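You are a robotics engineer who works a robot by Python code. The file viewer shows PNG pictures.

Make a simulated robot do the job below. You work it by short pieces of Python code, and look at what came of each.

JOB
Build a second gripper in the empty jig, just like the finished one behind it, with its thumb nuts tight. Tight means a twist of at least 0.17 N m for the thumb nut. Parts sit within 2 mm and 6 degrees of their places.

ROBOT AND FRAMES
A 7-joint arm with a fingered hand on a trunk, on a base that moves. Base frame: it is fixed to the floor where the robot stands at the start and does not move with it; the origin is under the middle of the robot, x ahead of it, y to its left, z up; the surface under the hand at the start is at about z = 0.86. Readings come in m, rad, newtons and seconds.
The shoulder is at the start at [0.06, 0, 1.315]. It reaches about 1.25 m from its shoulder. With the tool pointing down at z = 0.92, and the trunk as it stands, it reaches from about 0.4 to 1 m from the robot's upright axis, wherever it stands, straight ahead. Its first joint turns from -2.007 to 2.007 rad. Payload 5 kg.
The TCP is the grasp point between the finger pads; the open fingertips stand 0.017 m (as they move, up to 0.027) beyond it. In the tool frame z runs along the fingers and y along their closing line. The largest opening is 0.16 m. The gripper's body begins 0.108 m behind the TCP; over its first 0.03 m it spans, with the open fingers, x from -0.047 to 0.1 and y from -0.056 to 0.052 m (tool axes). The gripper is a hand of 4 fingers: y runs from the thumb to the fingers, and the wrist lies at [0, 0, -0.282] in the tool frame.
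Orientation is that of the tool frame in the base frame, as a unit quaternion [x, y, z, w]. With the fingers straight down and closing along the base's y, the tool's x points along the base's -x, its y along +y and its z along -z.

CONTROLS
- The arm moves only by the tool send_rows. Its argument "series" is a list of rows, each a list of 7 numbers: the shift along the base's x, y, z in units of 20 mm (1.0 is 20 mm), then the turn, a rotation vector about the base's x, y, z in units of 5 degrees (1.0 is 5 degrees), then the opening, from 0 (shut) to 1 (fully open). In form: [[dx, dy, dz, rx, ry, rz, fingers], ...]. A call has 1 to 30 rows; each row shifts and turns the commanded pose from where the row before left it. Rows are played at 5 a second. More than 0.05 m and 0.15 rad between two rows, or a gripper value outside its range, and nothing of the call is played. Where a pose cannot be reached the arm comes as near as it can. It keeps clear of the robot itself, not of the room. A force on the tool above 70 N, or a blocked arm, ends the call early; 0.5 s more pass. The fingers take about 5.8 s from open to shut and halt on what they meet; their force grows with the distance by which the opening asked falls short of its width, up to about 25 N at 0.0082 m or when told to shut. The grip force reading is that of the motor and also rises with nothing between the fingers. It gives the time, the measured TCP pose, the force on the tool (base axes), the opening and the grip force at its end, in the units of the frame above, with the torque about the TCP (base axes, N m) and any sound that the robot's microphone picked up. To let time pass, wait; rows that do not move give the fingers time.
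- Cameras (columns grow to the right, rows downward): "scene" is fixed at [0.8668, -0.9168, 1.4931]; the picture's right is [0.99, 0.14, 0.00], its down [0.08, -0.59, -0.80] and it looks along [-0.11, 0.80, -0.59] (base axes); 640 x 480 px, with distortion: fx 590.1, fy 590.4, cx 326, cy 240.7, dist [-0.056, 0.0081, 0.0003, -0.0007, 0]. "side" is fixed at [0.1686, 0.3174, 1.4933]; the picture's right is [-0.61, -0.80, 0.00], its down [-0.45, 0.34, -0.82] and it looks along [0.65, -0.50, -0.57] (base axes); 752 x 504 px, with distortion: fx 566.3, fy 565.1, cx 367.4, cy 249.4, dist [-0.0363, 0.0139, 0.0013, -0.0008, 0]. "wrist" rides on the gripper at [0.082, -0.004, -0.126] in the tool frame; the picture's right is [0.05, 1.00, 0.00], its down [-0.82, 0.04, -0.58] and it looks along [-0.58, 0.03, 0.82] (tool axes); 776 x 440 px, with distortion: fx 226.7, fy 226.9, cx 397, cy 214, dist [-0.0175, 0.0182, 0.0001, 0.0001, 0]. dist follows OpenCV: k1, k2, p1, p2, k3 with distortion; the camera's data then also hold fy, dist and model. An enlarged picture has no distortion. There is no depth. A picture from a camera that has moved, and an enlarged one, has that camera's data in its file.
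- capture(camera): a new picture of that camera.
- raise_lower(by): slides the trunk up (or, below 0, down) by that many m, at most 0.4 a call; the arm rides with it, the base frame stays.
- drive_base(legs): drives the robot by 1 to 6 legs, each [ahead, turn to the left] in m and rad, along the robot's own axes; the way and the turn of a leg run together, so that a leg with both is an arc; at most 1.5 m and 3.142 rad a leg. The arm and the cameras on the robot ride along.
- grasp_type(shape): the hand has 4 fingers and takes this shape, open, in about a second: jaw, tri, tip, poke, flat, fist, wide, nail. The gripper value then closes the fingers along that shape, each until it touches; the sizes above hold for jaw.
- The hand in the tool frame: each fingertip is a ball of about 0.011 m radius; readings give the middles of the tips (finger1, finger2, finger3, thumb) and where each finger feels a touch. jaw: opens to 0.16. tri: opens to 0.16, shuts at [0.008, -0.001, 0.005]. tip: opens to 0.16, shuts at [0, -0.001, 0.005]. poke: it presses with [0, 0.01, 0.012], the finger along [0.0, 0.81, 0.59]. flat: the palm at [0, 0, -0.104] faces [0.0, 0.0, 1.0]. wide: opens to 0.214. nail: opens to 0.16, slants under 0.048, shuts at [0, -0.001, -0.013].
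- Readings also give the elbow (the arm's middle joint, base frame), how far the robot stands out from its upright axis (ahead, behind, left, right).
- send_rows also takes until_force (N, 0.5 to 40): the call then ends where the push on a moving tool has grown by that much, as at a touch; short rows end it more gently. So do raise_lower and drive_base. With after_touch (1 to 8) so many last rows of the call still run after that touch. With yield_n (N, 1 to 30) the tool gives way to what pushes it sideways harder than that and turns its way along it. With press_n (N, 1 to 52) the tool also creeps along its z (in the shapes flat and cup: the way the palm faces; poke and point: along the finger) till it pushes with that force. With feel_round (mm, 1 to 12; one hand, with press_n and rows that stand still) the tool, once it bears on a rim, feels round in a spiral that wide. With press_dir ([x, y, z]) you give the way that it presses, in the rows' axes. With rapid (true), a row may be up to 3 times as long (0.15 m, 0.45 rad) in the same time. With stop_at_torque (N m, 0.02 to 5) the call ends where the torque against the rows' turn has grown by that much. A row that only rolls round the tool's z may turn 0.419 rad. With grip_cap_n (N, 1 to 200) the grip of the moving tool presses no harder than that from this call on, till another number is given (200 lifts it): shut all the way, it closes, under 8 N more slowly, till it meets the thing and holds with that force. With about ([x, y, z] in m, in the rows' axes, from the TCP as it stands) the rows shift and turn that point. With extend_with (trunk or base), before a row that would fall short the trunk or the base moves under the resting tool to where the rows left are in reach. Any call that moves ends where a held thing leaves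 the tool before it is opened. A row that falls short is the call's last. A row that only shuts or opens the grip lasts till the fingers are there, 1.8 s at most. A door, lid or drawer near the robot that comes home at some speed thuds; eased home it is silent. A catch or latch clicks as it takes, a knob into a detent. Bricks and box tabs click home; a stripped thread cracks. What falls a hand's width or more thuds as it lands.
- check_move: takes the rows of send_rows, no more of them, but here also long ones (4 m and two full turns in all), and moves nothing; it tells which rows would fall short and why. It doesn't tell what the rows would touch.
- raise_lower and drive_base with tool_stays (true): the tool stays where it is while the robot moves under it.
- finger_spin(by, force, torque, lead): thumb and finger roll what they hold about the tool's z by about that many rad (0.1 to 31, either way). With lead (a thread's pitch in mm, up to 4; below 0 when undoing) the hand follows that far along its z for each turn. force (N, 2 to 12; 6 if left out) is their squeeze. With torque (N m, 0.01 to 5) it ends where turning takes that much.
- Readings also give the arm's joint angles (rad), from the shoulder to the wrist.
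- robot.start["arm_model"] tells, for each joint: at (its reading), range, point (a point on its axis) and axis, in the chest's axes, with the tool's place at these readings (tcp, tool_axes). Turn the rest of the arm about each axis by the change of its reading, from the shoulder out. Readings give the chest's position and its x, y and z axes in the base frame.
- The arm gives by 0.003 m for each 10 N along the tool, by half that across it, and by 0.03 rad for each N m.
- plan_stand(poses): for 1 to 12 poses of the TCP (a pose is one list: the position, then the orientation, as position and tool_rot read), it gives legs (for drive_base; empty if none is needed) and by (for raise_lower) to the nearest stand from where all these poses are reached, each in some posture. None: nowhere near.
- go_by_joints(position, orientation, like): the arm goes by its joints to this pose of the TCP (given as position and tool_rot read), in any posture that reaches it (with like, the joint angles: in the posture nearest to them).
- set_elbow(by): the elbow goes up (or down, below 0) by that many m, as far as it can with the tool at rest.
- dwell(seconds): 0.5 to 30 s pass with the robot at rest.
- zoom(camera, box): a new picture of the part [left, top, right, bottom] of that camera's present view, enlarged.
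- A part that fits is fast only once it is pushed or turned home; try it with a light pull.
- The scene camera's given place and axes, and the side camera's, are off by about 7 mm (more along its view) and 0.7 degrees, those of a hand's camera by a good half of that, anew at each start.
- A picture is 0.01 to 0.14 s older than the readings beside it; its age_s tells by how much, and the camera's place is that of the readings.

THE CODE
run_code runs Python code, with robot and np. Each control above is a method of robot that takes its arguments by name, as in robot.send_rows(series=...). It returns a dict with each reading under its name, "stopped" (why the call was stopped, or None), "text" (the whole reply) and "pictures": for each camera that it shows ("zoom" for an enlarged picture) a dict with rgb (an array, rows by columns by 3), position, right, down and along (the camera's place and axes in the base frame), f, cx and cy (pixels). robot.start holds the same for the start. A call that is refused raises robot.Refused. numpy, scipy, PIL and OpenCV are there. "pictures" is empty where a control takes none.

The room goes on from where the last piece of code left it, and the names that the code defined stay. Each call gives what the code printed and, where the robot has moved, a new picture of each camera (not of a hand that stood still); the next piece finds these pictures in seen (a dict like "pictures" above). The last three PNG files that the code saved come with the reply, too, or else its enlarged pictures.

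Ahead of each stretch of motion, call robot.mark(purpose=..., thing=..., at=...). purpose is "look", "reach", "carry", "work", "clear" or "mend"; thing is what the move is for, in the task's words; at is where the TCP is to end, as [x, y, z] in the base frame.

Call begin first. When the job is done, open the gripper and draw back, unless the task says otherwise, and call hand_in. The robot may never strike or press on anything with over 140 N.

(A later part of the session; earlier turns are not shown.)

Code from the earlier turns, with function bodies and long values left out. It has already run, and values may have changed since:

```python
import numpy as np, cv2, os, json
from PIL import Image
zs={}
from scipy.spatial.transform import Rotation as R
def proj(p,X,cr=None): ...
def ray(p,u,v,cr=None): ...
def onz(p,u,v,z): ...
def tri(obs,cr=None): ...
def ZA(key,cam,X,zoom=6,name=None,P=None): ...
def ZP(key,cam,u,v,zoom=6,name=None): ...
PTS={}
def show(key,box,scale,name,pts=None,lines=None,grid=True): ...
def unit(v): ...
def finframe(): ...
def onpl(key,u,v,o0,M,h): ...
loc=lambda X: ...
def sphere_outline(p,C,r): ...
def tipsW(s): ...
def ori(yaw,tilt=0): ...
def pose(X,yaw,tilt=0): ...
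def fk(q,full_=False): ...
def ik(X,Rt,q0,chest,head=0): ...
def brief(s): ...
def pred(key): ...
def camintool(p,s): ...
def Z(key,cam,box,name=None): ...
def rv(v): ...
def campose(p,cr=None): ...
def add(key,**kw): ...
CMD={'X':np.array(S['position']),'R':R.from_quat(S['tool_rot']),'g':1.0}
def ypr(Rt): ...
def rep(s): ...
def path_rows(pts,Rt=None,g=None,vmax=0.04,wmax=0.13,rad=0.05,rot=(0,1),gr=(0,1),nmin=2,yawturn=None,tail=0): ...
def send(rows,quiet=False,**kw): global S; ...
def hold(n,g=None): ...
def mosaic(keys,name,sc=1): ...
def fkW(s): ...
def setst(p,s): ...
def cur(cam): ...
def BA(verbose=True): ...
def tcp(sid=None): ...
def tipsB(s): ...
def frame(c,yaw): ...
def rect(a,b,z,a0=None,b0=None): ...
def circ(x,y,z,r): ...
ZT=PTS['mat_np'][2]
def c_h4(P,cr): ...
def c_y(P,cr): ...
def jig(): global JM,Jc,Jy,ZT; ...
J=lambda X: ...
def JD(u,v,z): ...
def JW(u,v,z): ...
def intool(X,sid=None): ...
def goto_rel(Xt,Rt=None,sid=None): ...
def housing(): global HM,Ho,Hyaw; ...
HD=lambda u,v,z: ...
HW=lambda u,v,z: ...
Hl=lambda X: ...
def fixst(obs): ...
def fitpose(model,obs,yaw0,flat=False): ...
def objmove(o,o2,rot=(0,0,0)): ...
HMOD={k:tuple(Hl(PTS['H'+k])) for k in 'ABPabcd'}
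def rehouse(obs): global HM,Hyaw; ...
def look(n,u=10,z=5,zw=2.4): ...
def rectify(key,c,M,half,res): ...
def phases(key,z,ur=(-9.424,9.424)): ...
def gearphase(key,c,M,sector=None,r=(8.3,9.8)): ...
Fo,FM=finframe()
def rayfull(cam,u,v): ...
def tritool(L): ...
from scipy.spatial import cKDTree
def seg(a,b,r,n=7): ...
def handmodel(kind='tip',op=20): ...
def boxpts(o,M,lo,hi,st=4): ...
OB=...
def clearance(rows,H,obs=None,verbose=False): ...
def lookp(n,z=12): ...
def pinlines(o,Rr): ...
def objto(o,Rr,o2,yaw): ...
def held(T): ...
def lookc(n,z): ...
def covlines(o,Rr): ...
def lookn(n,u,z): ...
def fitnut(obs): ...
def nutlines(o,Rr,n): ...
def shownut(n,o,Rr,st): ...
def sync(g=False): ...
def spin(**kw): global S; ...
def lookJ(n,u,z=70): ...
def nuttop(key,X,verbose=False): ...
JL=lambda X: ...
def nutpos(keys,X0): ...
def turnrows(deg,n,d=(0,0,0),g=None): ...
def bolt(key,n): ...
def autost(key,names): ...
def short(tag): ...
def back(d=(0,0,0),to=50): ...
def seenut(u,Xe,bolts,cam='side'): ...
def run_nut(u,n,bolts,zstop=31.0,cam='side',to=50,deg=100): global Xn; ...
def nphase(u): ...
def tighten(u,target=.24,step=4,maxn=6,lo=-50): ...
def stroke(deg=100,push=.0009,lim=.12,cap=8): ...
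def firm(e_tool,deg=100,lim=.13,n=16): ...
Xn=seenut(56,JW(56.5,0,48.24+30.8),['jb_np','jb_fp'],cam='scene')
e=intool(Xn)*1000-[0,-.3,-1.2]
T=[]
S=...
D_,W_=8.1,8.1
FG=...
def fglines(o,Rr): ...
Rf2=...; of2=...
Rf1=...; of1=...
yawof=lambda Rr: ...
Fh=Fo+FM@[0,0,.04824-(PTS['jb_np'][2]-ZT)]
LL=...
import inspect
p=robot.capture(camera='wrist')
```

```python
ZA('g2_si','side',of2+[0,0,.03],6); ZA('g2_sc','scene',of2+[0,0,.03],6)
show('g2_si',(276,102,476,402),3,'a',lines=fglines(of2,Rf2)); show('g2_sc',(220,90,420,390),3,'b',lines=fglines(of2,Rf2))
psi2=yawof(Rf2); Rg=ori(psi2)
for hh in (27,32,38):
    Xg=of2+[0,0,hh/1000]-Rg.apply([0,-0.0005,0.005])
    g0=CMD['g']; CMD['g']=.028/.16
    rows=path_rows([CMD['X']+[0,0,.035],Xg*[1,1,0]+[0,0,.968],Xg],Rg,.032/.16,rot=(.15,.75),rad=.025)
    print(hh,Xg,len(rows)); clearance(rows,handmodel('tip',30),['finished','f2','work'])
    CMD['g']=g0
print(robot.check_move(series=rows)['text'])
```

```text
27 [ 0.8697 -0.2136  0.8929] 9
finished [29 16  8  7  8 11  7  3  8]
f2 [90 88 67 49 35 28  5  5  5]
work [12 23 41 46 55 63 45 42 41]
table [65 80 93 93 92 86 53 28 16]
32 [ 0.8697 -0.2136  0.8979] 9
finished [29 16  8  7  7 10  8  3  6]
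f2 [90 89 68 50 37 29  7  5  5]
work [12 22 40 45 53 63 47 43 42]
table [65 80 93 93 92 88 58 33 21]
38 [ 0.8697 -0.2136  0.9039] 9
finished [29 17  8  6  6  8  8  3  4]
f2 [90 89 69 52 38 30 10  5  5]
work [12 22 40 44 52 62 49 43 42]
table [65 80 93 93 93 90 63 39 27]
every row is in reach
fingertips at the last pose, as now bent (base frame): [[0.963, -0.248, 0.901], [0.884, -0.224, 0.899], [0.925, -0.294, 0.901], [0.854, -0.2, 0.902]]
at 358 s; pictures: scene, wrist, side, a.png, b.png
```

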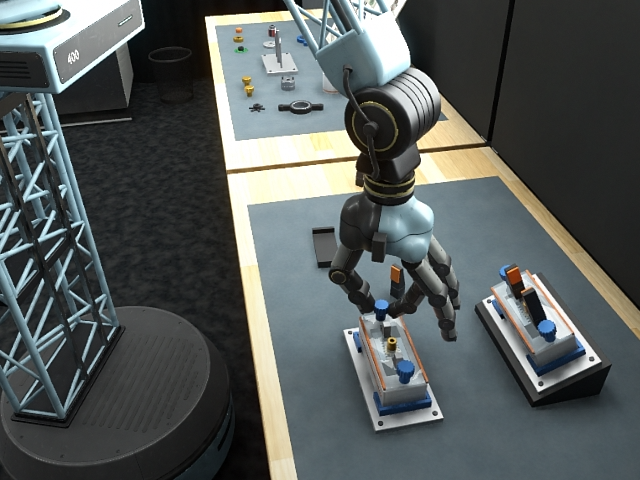

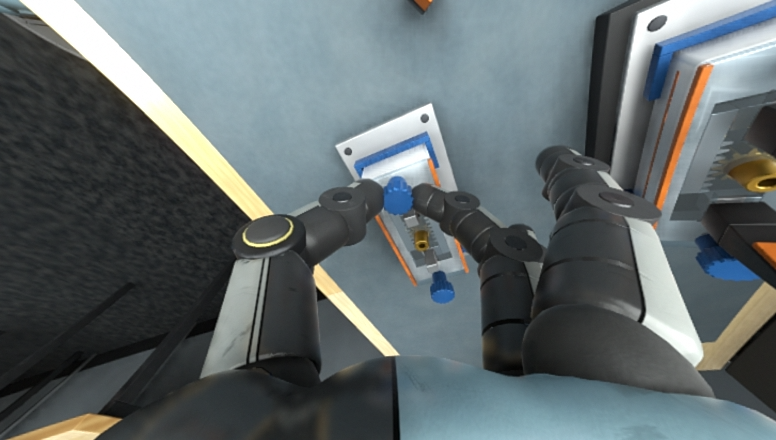

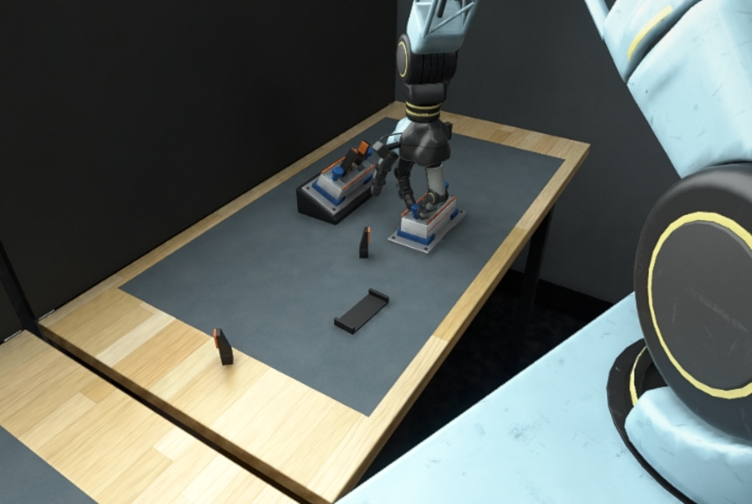

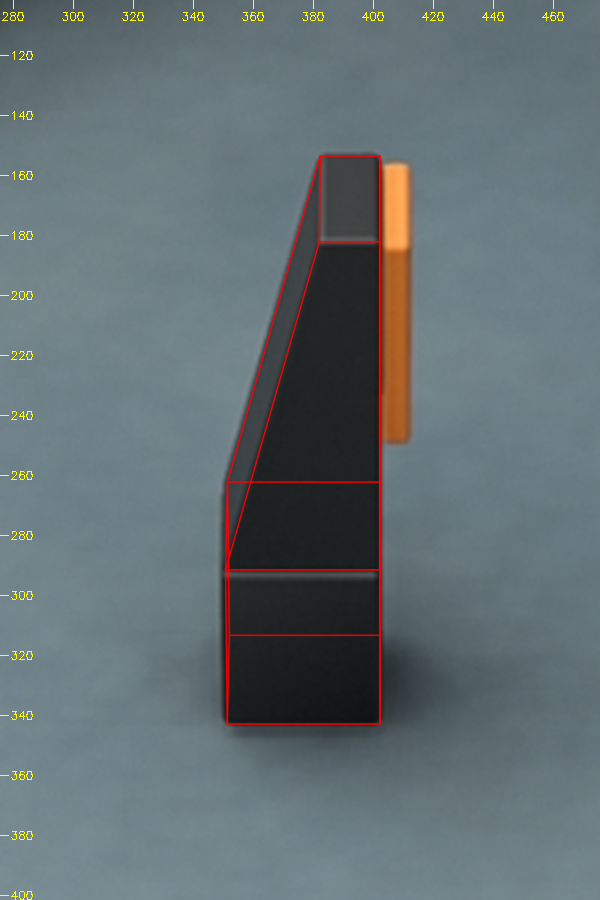

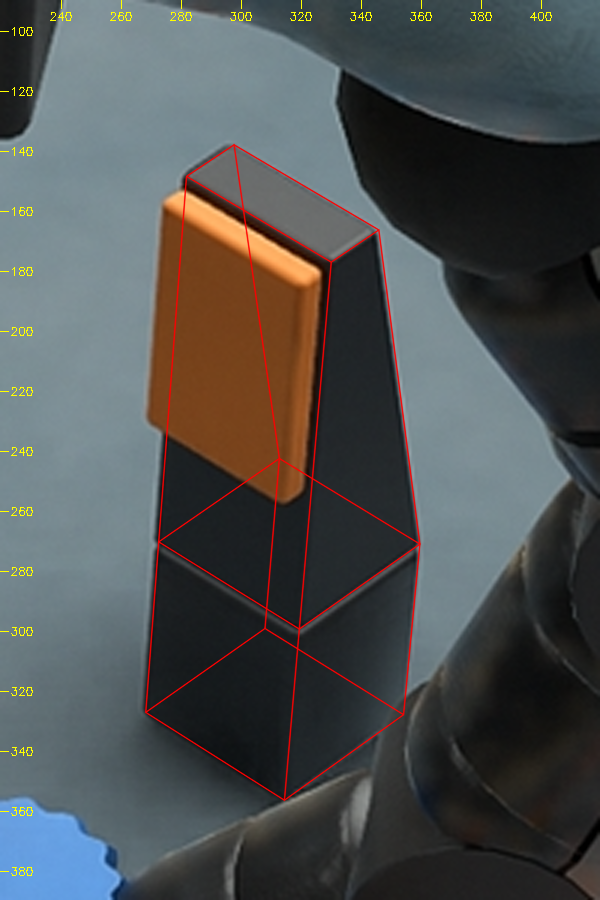

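```python
def ovl(key,name,P,rads=None,col=(255,0,0)):
    p=zs[key]; im=cv2.resize(np.ascontiguousarray(p['rgb']),None,fx=2,fy=2,interpolation=cv2.INTER_CUBIC)
    for Q,rr,c in P:
        uv=proj(p,Q)
        for i,q in enumerate(uv):
            r=1 if rr is None else int(2*p['f']*rr[i]/np.linalg.norm(Q[i]-np.array(p['position'])))
            cv2.circle(im,(int(q[0]*2+1),int(q[1]*2+1)),r,c,1)
    Image.fromarray(im).save(name+'.png')
H=handmodel('tip',16); Rt=R.from_quat(S['tool_rot']); C=np.array(S['position'])+Rt.apply(H[:,:3])
ZA('q_si','side',np.array([0.99,-0.30,0.93]),4); ZA('q_sc','scene',np.array([1.0,-0.31,0.93]),3)
sub=OB['finished'][::7]
ovl('q_si','a',[(sub,None,(255,0,0)),(C[:40],H[:40,3],(0,255,0))]); ovl('q_sc','b',[(sub,None,(255,0,0)),(C[:40],H[:40,3],(0,255,0))])
Q=(OB['finished']-Fo)@FM*1000; print(len(Q),Q.min(0),Q.max(0)); print(S['text'])
```

```text
15211 [-97. -52. -14.] [ 97.  52. 107.]
time: 358.2
position: [0.8476, -0.3253, 0.9394]
tool_rot: [0.739, 0.674, 0.003, -0.001]
wrist_force: [-0.3, 0.7, -0.6]
mean force: [-0.2, 0.5, 0.11]
wrist_torque: [0.04, -0.04, 0.25]
opening: 0.0182
finger_force: 25.2
shape: tip
fingertips: [[0.0298, 0.0943, 0.0048], [0.0004, 0.0186, 0.0066], [-0.03, 0.0943, 0.0038], [-0.0002, -0.0196, 0.0027]]
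touch: [-, [-0.0006, 0.0103, 0.0062], -, [-0.0003, -0.0115, 0.0033]]
joint angles: [0.497, 0.937, 0.037, 1.6, -0.04, 0.606, -0.347]
elbow: [0.577, -0.2018, 1.5765]
trunk travel left (down, up): [-0.67, 0.32]
robot x, y, heading: [0.1427, -0.0011, -0.0]
stands out: [0.818, 0.31, 0.35, 0.392]
chest position: [0.1408, -0.0005, 1.3136]
chest axes: [[1.0, 0.0028, -0.0002], [-0.0028, 1.0, 0.0001], [0.0002, -0.0001, 1.0]]
at 358 s; pictures: a.png, b.png
```

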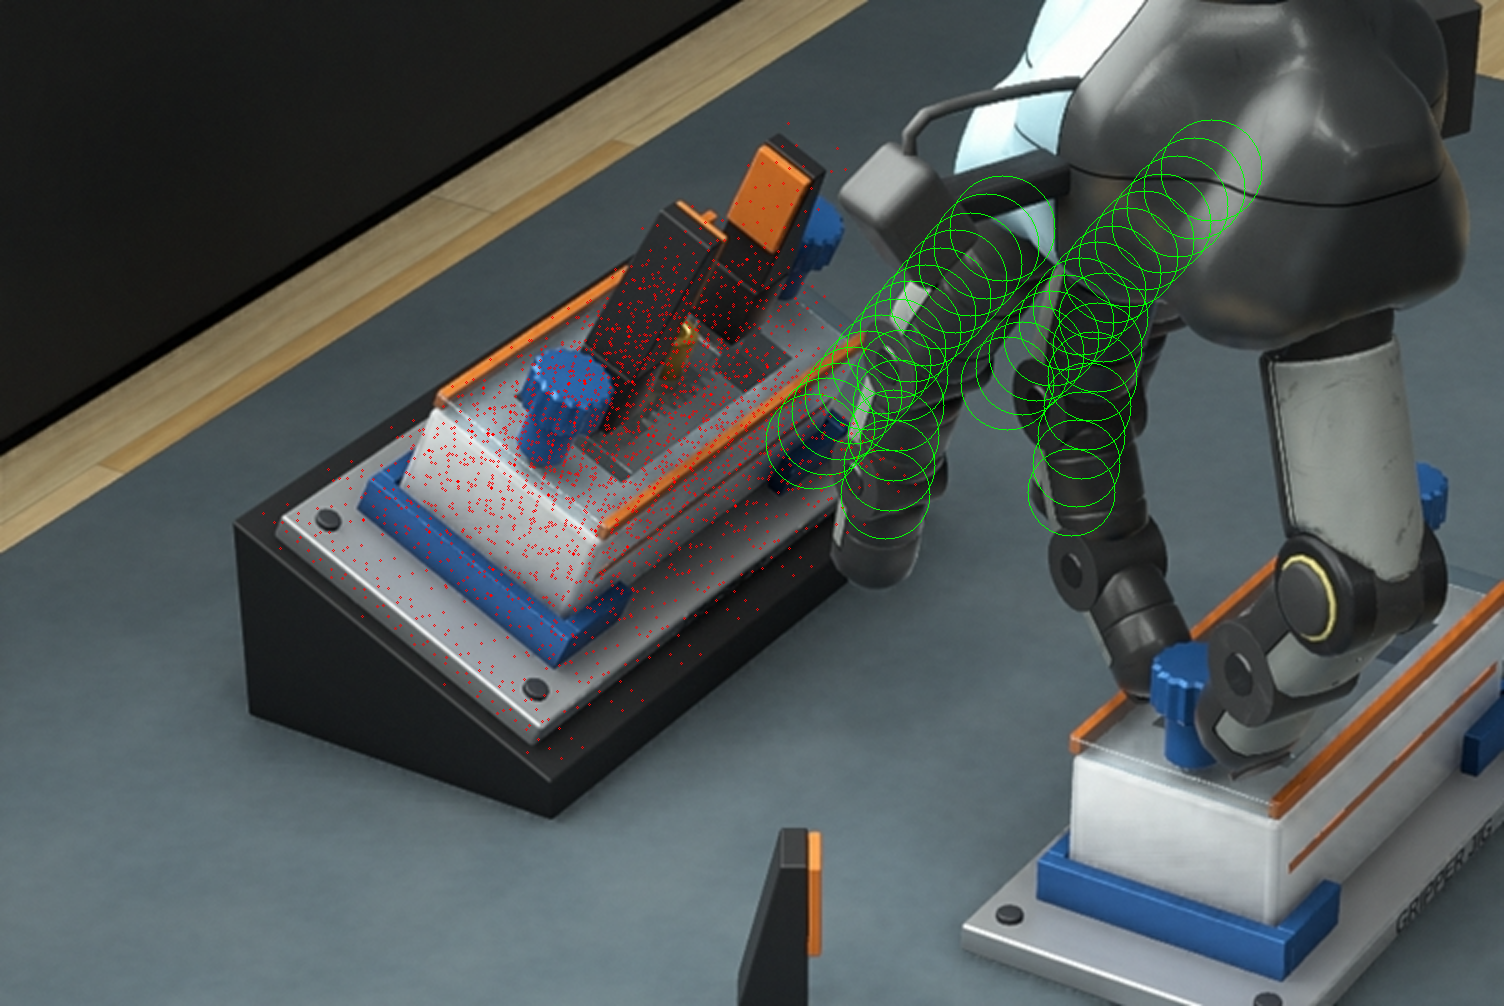

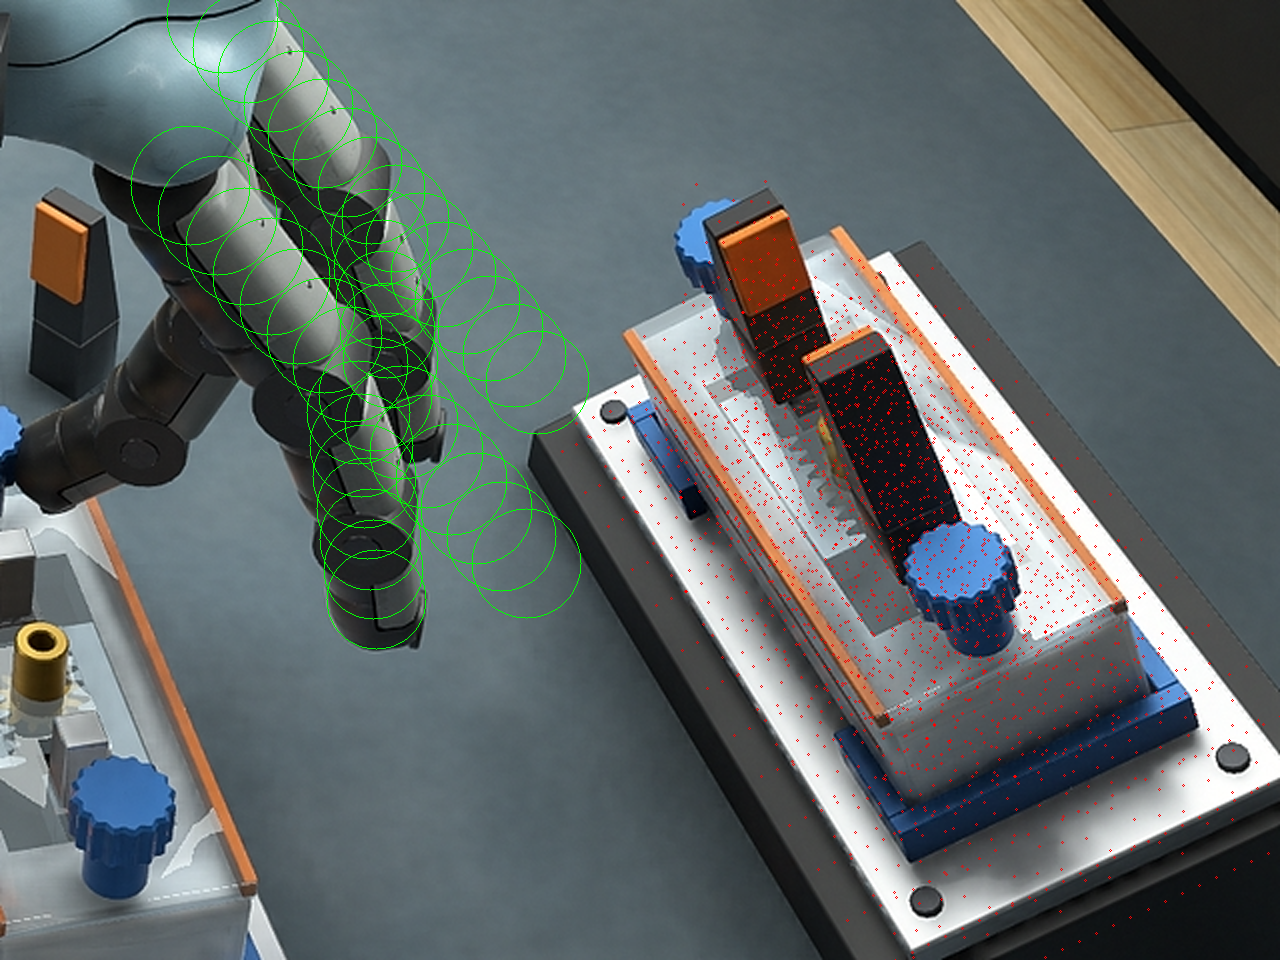

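```python
def handtip(op):
    H=handmodel('tip',op); keep=~((np.abs(np.abs(H[:,0])-.03)<1e-6)&(H[:,1]>.098)); return H[keep]
robot.mark(purpose='clear',thing='thumb nut',at=[float(x) for x in CMD['X']])
send(hold(1,.029/.16),quiet=True); short('open'); print(S['fingertips'],S['touch'])
assert S['opening']>.026
Rg=ori(psi2)*R.from_euler('x',-4.5,degrees=True)
Xg=of2+[0,0,.028]-Rg.apply([0,-0.0007,0.005])
Xh=Xg+[0,0,.006]
rows=path_rows([CMD['X']+[0,0,.028],Xg*[1,1,0]+[0,0,.966],Xh],Rg,.030/.16,rot=(.15,.72),rad=.02,vmax=.025,tail=1)
clearance(rows,handtip(30),['finished','f2','work'])
robot.mark(purpose='reach',thing='finger',at=[float(x) for x in Xg])
send(rows,quiet=True); short('at f2'); print(S['position'],Xh,S['fingertips'],S['touch'])
ZA('h_w','wrist',of2+[0,0,.03],4); ZA('h_si','side',of2+[0,0,.03],6); ZA('h_sc','scene',of2+[0,0,.03],6)
show('h_w',(188,20,588,420),2,'a',lines=fglines(of2,Rf2)); show('h_si',(176,52,576,452),2,'b',lines=fglines(of2,Rf2))
```

```text
open t 360.4 J [56.37  0.64 29.07] yaw -26.1 F [ 1.  -0.6 -0.5] T [-0.02, 0.01, 0.0] open 0.0287 grip 0.1  []
Traceback (most recent call last):
  File "code117", line 4, in <module>
    send(hold(1,.029/.16),quiet=True); short('open'); print(S['fingertips'],S['touch'])
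                                                                            ~^^^^^^^^^
KeyError: 'touch'
at 360 s; pictures: scene, wrist, side
```

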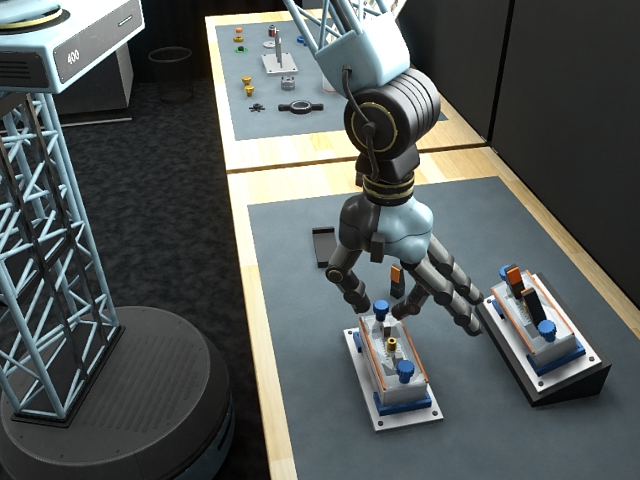

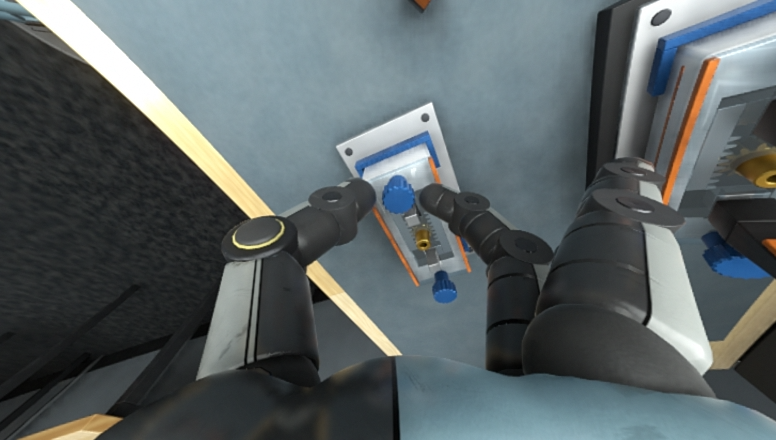

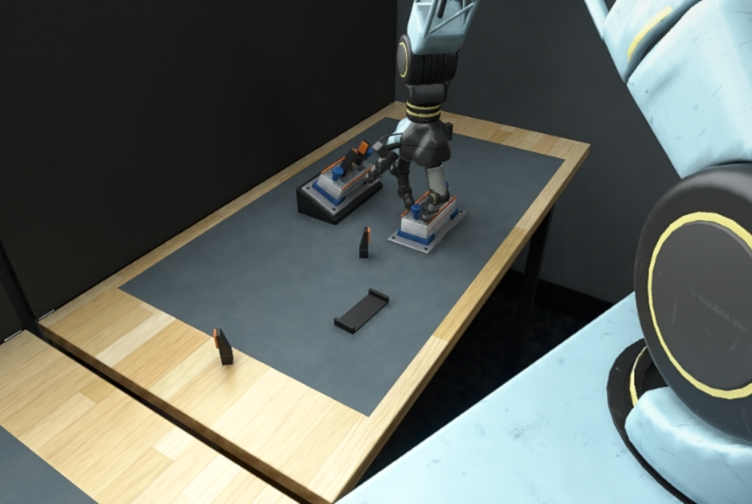

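```python
print(S['fingertips'])
def handfull(op):
    H=handmodel('tip',op); return np.vstack([H,[[x,.136,-.012,.004] for x in (-.036,-.03,-.024,.024,.03,.036)]])
H=handfull(29); Rt=R.from_quat(S['tool_rot']); C=np.array(S['position'])+Rt.apply(H[:,:3])
ZA('q_sc','scene',np.array([0.98,-0.33,0.94]),5)
m=H[:,1]>.1
ovl('q_sc','a',[(C[m],H[m,3],(0,255,0))])
T=cKDTree(OB['finished'])
for roll in (0,-4.5,-7):
  for tilt in (0,10,20):
    for hh in (24,28,34):
        Rg=ori(psi2,tilt)*R.from_euler('x',roll,degrees=True); Xg=of2+[0,0,hh/1000]-Rg.apply([0,-0.0007,0.005]); out=[]
        for dz in (0,10,20,30,40,50,60,70):
            C=Xg+[0,0,dz/1000]+Rg.apply(H[:,:3]); d,i=T.query(C); d=d-H[:,3]; k=d.argmin(); out.append(int(round(d[k]*1000)))
            if dz==0: w=np.round((OB['finished'][i[k]]-Fo)@FM*1000)
        print(roll,tilt,hh,out,w)
```

```text
[[0.0291, 0.1229, -0.0125], [0.0, 0.0254, 0.0054], [-0.0303, 0.1249, -0.0142], [0.0003, -0.0269, 0.004]]
0 0 24 [9, 8, 4, 0, 7, 9, 5, 8] [59. 35. 10.]
0 0 28 [11, 7, 2, 2, 10, 7, 5, 11] [59. 35. 10.]
0 0 34 [8, 4, 0, 7, 9, 5, 8, 13] [57. 29. 26.]
0 10 24 [13, 9, 4, 6, 13, 9, 9, 14] [57. 29. 26.]
0 10 28 [11, 7, 3, 9, 12, 8, 10, 13] [57. 29. 30.]
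0 10 34 [9, 4, 6, 13, 9, 9, 14, 12] [57. 29. 34.]
0 20 24 [14, 10, 7, 12, 15, 12, 14, 13] [53. 29. 30.]
0 20 28 [12, 8, 8, 15, 13, 12, 14, 12] [53. 29. 34.]
0 20 34 [10, 7, 12, 15, 12, 14, 13, 11] [53. 29. 39.]
-4.5 0 24 [9, 5, 2, 8, 10, 6, 9, 15] [57. 29. 30.]
-4.5 0 28 [7, 3, 3, 10, 8, 6, 12, 14] [57. 29. 30.]
-4.5 0 34 [5, 2, 8, 10, 6, 9, 15, 12] [57. 29. 39.]
-4.5 10 24 [11, 6, 8, 14, 11, 11, 16, 13] [57. 29. 34.]
-4.5 10 28 [9, 6, 11, 14, 10, 13, 15, 13] [57. 29. 39.]
-4.5 10 34 [6, 8, 14, 11, 11, 16, 13, 11] [57. 29. 43.]
-4.5 20 24 [13, 11, 15, 18, 16, 17, 14, 12] [53. 29. 43.]
-4.5 20 28 [12, 12, 17, 17, 16, 16, 13, 12] [53. 29. 43.]
-4.5 20 34 [11, 15, 18, 16, 17, 14, 12, 12] [53. 29. 43.]
-7 0 24 [7, 3, 5, 12, 8, 8, 14, 15] [61. 29. 34.]
-7 0 28 [5, 2, 8, 10, 7, 10, 16, 14] [61. 29. 39.]
-7 0 34 [3, 5, 12, 8, 8, 14, 15, 13] [61. 29. 43.]
-7 10 24 [10, 8, 13, 15, 12, 15, 16, 13] [57. 29. 43.]
-7 10 28 [8, 9, 15, 13, 12, 17, 15, 13] [57. 29. 43.]
-7 10 34 [8, 13, 15, 12, 15, 16, 13, 13] [57. 29. 43.]
-7 20 24 [14, 15, 20, 19, 19, 17, 14, 13] [53. 29. 43.]
-7 20 28 [13, 17, 21, 18, 19, 16, 13, 13] [53. 29. 43.]
-7 20 34 [15, 20, 19, 19, 17, 14, 13, 15] [53. 29. 43.]
at 360 s; pictures: a.png
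```

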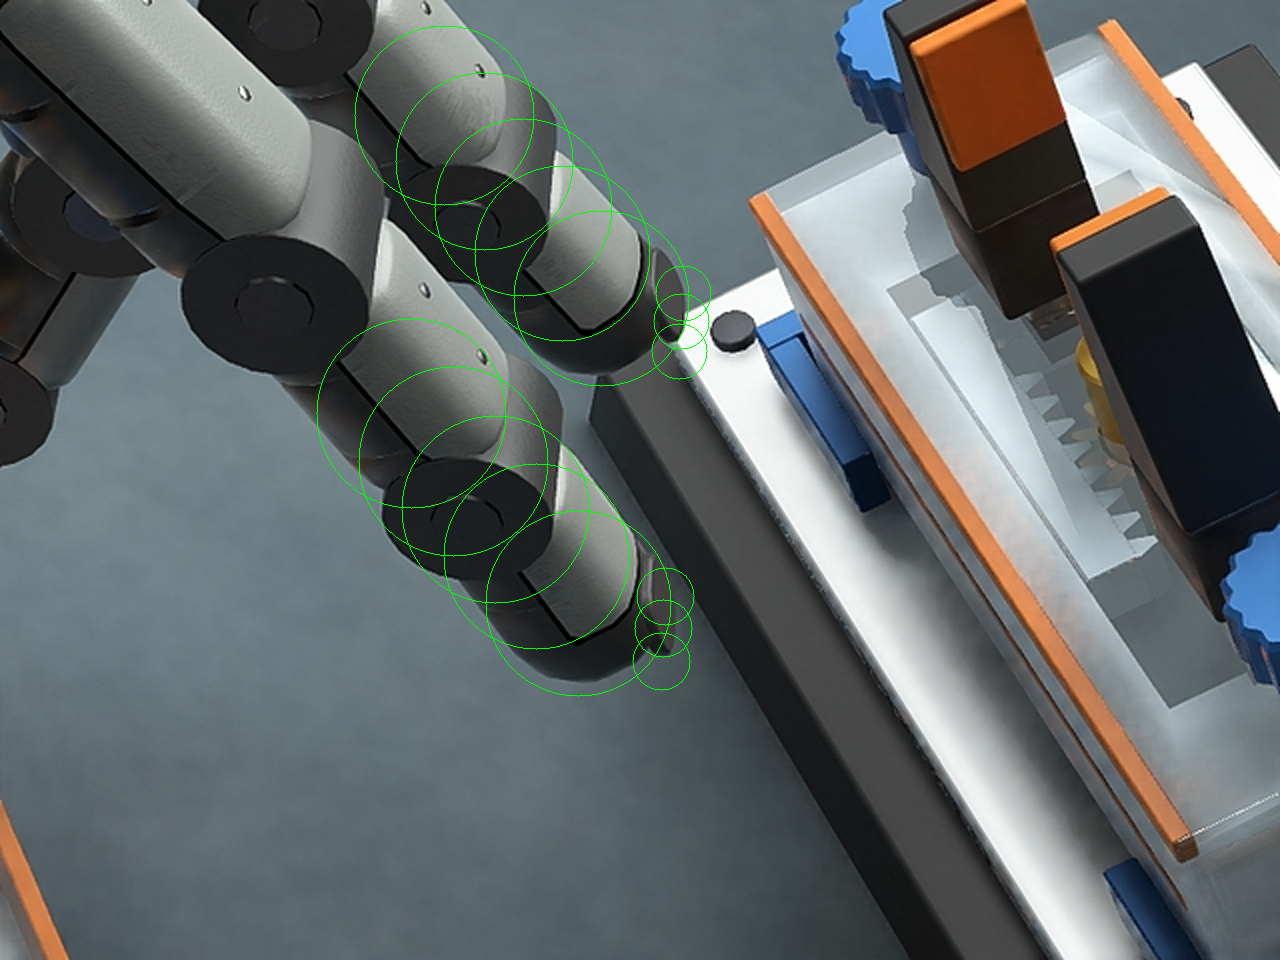

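```python
def cylpts(o,r,z0,z1):
    return np.array([o+[r*k*np.cos(a)/1000,r*k*np.sin(a)/1000,z/1000] for a in np.linspace(0,2*np.pi,24,endpoint=False) for z in np.linspace(z0,z1,6) for k in (.5,1)])
OB['nutA']=cylpts(HW(56,0,0),11,19,31); OB['nutB']=cylpts(HW(-56,0,0),11,19,31)
Rg=ori(psi2,4)*R.from_euler('x',-4.5,degrees=True); tx=ori(psi2).apply([1,0,0])
Xg=of2+[0,0,.027]-Rg.apply([0,-0.0007,0.005])
pts=[CMD['X']+[0,.004,.028],Xg-.04*tx+[0,0,.066],Xg-.012*tx+[0,0,.014],Xg]
rows=path_rows(pts,Rg,.032/.16,rot=(.12,.62),rad=.02,vmax=.022,tail=1)
clearance(rows,handfull(31),['finished','f2','work','nutA'])
```

```text
finished [31 24 19 19 20 24 28 30 15 10  9  9]
f2 [90 89 77 64 51 37 21 10  6  6  6  6]
work [ 9 15 27 33 34 39 31 26 27 32 36 37]
nutA [ 2  3  9 16 22 31 34 35 38 43 48 50]
table [62 71 82 83 81 78 65 47 29 18 12 12]
at 360 s; pictures: none, as the robot has not moved
```

```python
robot.mark(purpose='reach',thing='finger',at=[float(x) for x in Xg])
send(rows,quiet=True); short('at f2'); print(S['position'],Xg,S['fingertips'],S.get('touch'))
ZA('h_w','wrist',of2+[0,0,.03],4); ZA('h_si','side',of2+[0,0,.03],6); ZA('h_sc','scene',of2+[0,0,.03],6)
show('h_w',(188,20,588,420),2,'a',lines=fglines(of2,Rf2)); show('h_si',(176,52,576,452),2,'b',lines=fglines(of2,Rf2))
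print(intool(of2+[0,0,.027])*1000, ypr(tcp()[1]))
```

```text
at f2 t 363.3 J [154.73 -58.4  -14.63] yaw -58.6 F [-0.5  0.3 -0.1] T [0.02, 0.0, 0.03] open 0.031 grip 0.0  []
[0.8685, -0.2132, 0.8942] [ 0.8693 -0.2138  0.8929] [[0.0291, 0.1229, -0.0125], [0.0, 0.0256, 0.0065], [-0.0303, 0.1249, -0.0142], [-0.0003, -0.0293, 0.0037]] None
[ 0.0248 -0.2407  5.7369] [-128.43    4.04   -4.33]
at 363 s; pictures: scene, wrist, side, a.png, b.png
```

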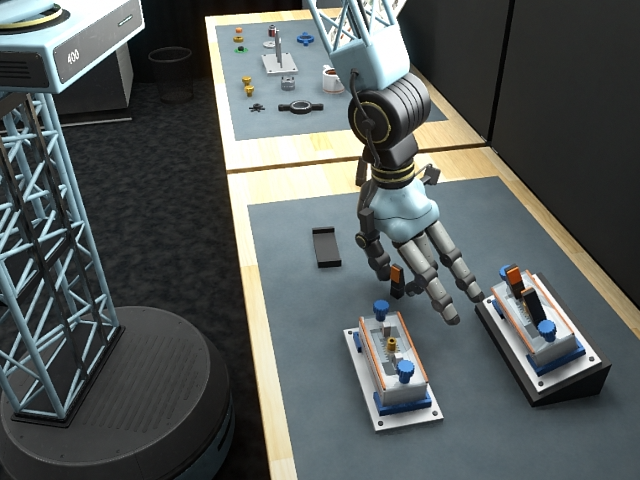

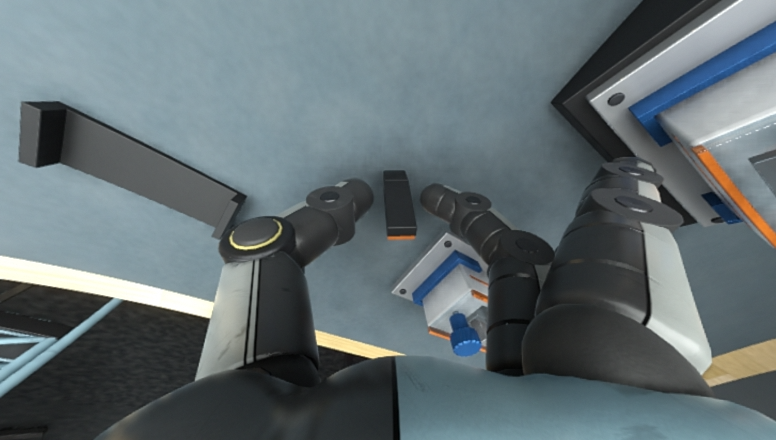

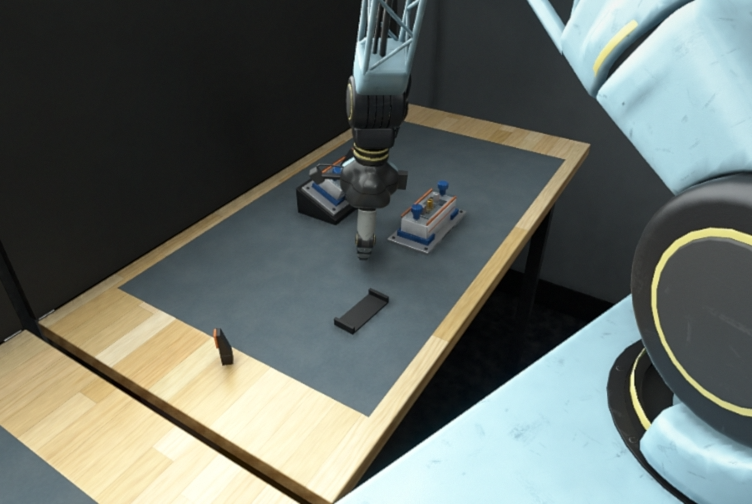

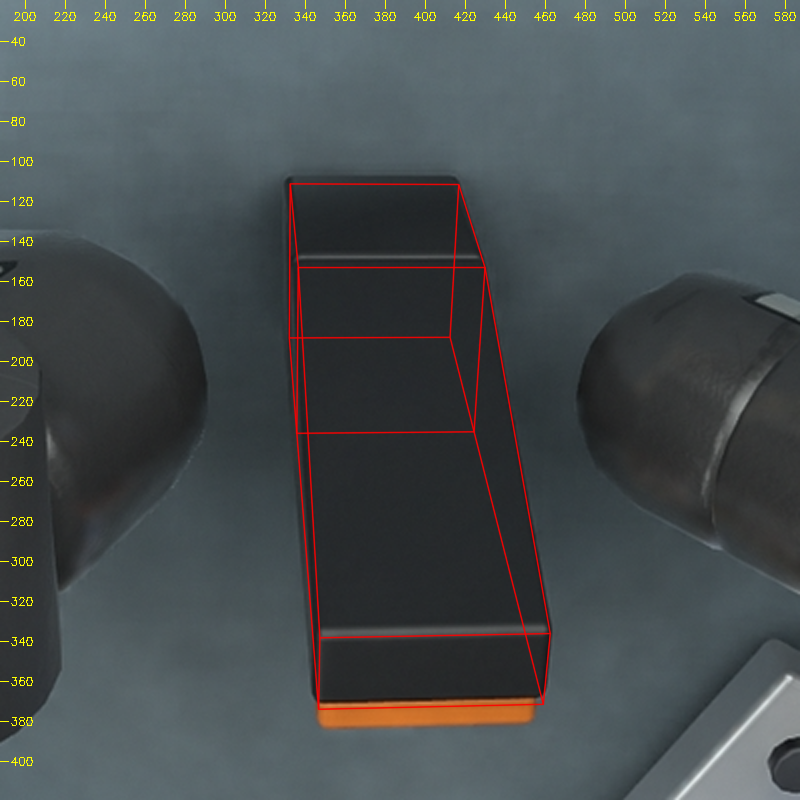

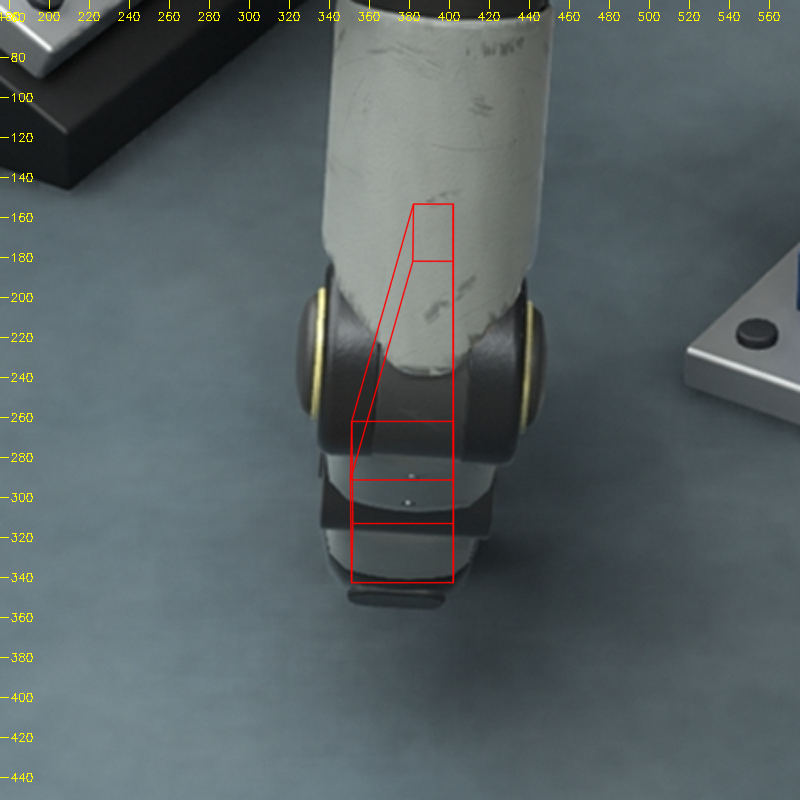

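```python
send(hold(1,0.0),quiet=True,grip_cap_n=20); short('pinch'); print(S['fingertips'],S.get('touch'))
if S['finger_force']<15: send(hold(2,0.0),quiet=True); short('pinch'); print(S['fingertips'],S.get('touch'))
ZA('i_w','wrist',of2+[0,0,.03],4); ZA('i_sc','scene',of2+[0,0,.03],6)
a=show('i_w',(238,60,538,420),2,None,lines=fglines(of2,Rf2)); b=show('i_sc',(170,60,470,420),2,None,lines=fglines(of2,Rf2)); Image.fromarray(np.hstack([a,b])).save('a.png')
def postlines(u,v,w=10,z0=2,z1=19.5,d=10):
    c=[(u+w/2,v+d/2),(u+w/2,v-d/2),(u-w/2,v-d/2),(u-w/2,v+d/2)]
    return [[HW(a,b,z1) for a,b in c+c[:1]]]+[[HW(a,b,z0),HW(a,b,z1)] for a,b in c]
ZA('j_si','side',HW(0,0,15),6); ZA('j_sc','scene',HW(0,0,15),6)
L=postlines(29,-.7)+postlines(-28.1,-.7)
show('j_si',(256,160,496,340),5,'b',lines=L); show('j_sc',(220,90,420,380),4,'c',lines=L)
nA=nutpos(['j_si','j_sc'],HW(56,0,30.8)); nB=nutpos(['j_si','j_sc'],HW(-56,0,30.8)); print(Hl(nA),Hl(nB))
```

```text
pinch t 365.0 J [154.76 -58.31 -14.73] yaw -58.6 F [ 0.9  0.4 -0.6] T [0.01, -0.01, -0.01] open 0.0135 grip 20.1  []
[[0.0302, 0.1057, 0.001], [0.0004, 0.0149, 0.0055], [-0.0301, 0.1103, -0.0036], [0.0005, -0.018, 0.0019]] [None, [-0.0002, 0.0083, 0.0049], None, [0.0004, -0.0087, 0.0046]]
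nut [55.13 -1.05 30.23] [0.08 0.08] {'j_si': (10.2, 12.33), 'j_sc': (12.7, 7.36)}
nut [-55.87   0.48  30.97] [0.05 0.05] {'j_si': (13.6, 11.65), 'j_sc': (13.4, 18.05)}
[54.67 -0.29 30.23] [-56.34   1.2   30.98]
at 365 s; pictures: scene, wrist, side, a.png, b.png, c.png
```

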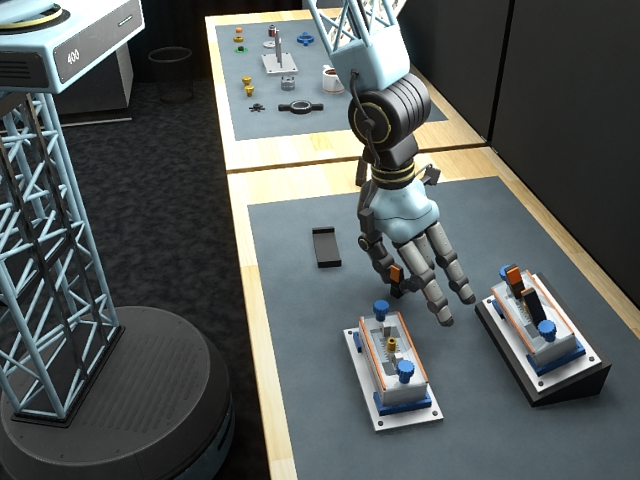

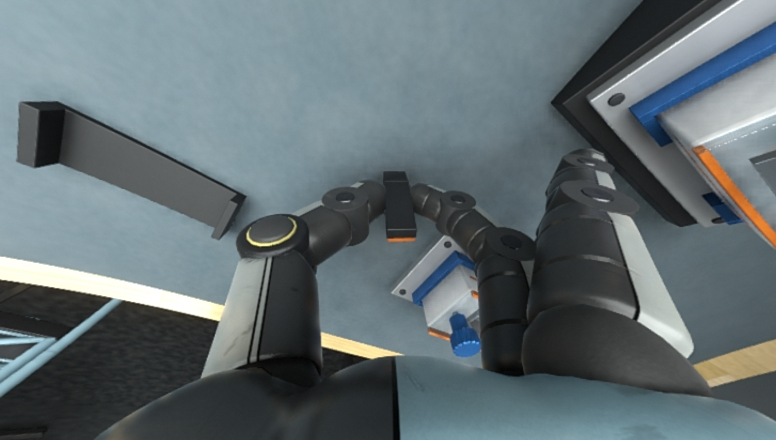

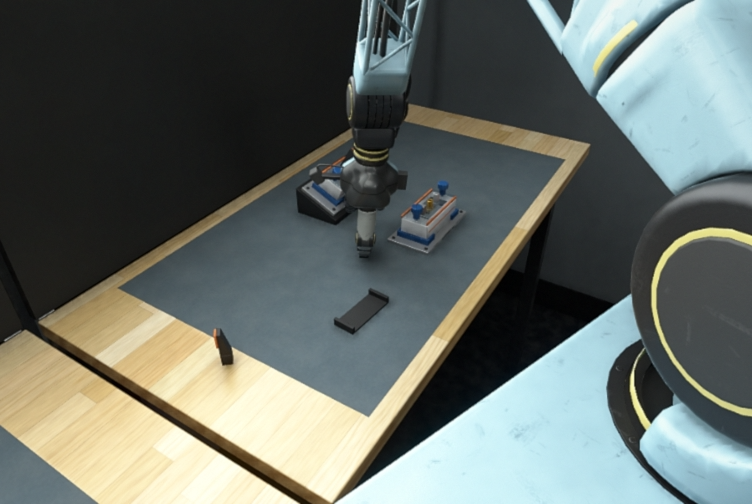

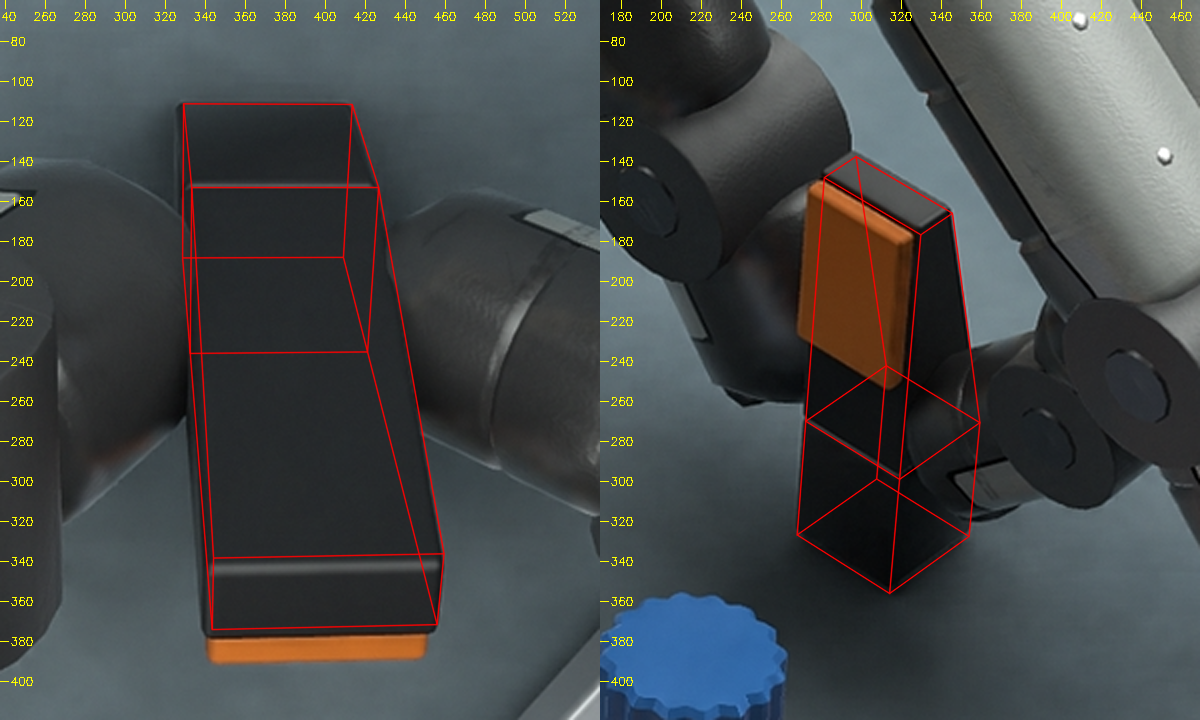

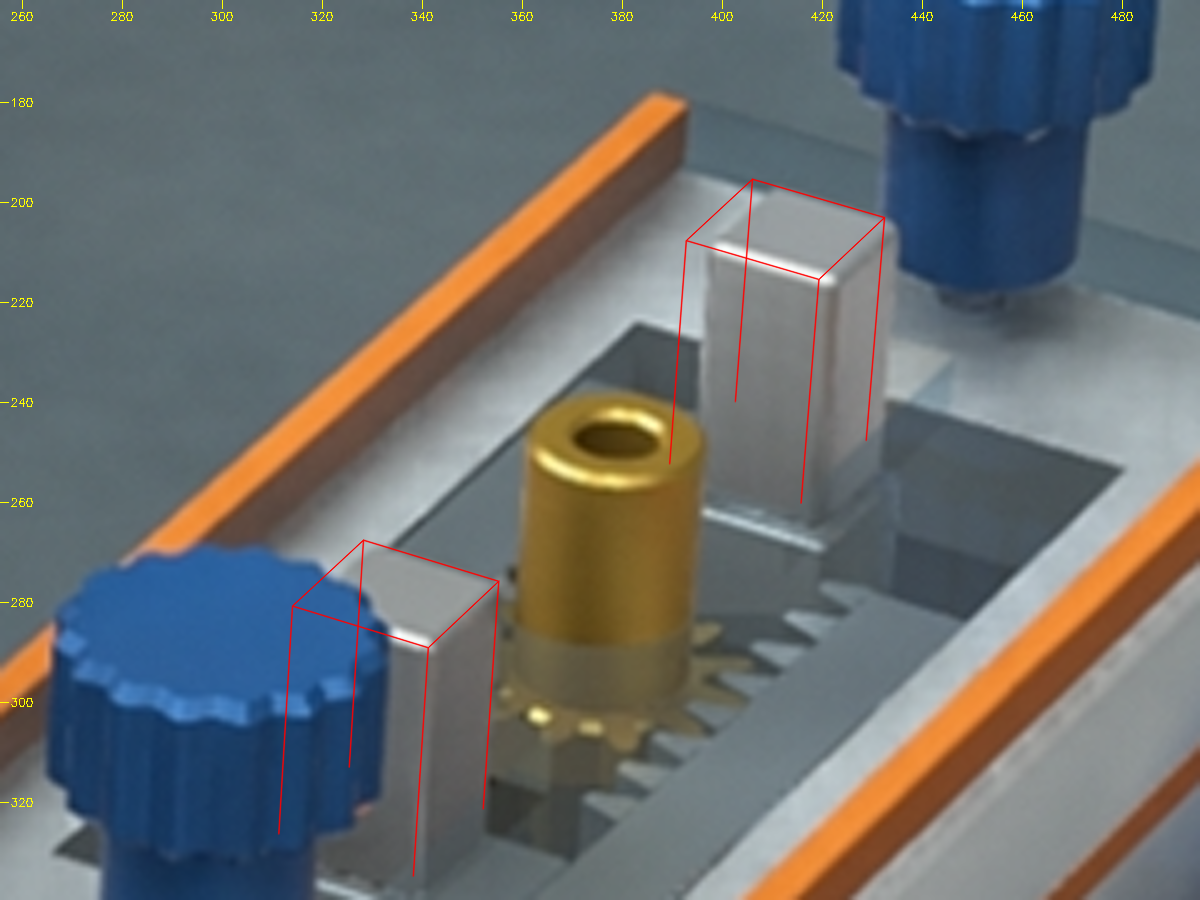

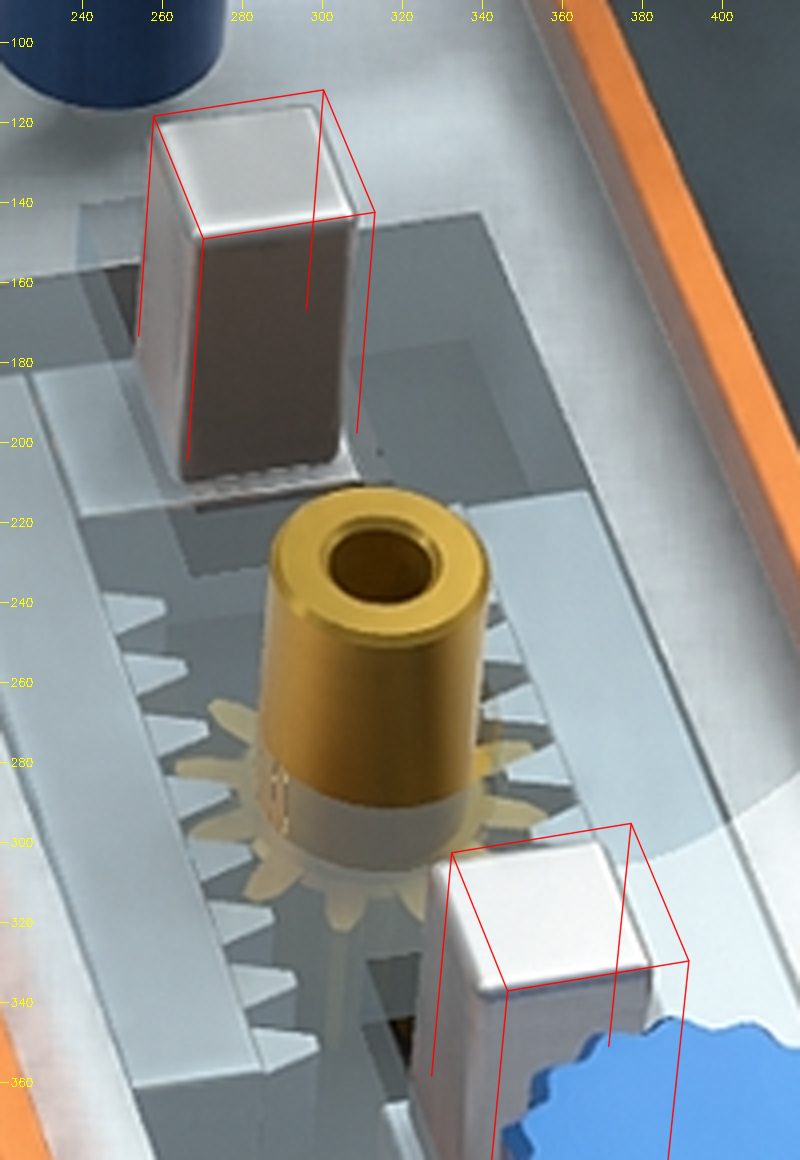

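```python
pin,e=tri({'j_si':(378.7,247.3),'j_sc':(314.8,230.0)}); print('pinion',JL(pin),e)
rehouse({'j_si':{'c':(383.5,224),'d':(480.5,253.3)},'j_sc':{'b':(339.8,142.3)}})
pA,e=tri({'j_si':(335,278.5),'j_sc':(282.8,132.2)}); print('A',Hl(pA),e)
pB,e=tri({'j_si':(416,206.6),'j_sc':(354.8,318.6)}); print('B',Hl(pB),e)
print(Hl(pin),Hl(nA),Hl(nB))
L=postlines(*Hl(pA)[:2])+postlines(*Hl(pB)[:2])+[[PTS['N'+k] for k in 'abcda']]
show('j_si',(216,100,536,420),4,'b',lines=L); show('j_sc',(140,0,500,480),3,'c',lines=L)
print(HMOD)
```

```text
pinion [ 0.54  0.24 17.4 ] [np.float64(0.09291672365566785), np.float64(0.09291672365564772)]
u,v,z [-0.19  0.68  0.11] rot u,v [0. 0.] yaw -0.58 sd [0.29 0.19 0.22 0.01 0.01 0.27] rms 0.32 max 0.7
housing in jig [ 0.28 -0.06 48.24] -0.5966406276758534
A [29.15 -0.71 19.31] [np.float64(0.2837093786683418), np.float64(0.28370937866854223)]
B [-27.98  -0.24  19.29] [np.float64(0.18036692708449445), np.float64(0.18036692708444035)]
[ 0.26  0.3  17.4 ] [54.87 -0.42 30.23] [-56.15  -0.05  30.98]
{'A': (np.float64(56.06), np.float64(0.01), np.float64(16.87)), 'B': (np.float64(-55.65), np.float64(0.0), np.float64(16.74)), 'P': (np.float64(0.05), np.float64(0.11), np.float64(5.64)), 'a': (np.float64(41.79), np.float64(18.81), np.float64(0.04)), 'b': (np.float64(41.84), np.float64(-18.88), np.float64(-0.06)), 'c': (np.float64(-42.08), np.float64(-18.98), np.float64(-0.06)), 'd': (np.float64(-42.01), np.float64(18.92), np.float64(0.08))}
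at 365 s; pictures: b.png, c.png
```

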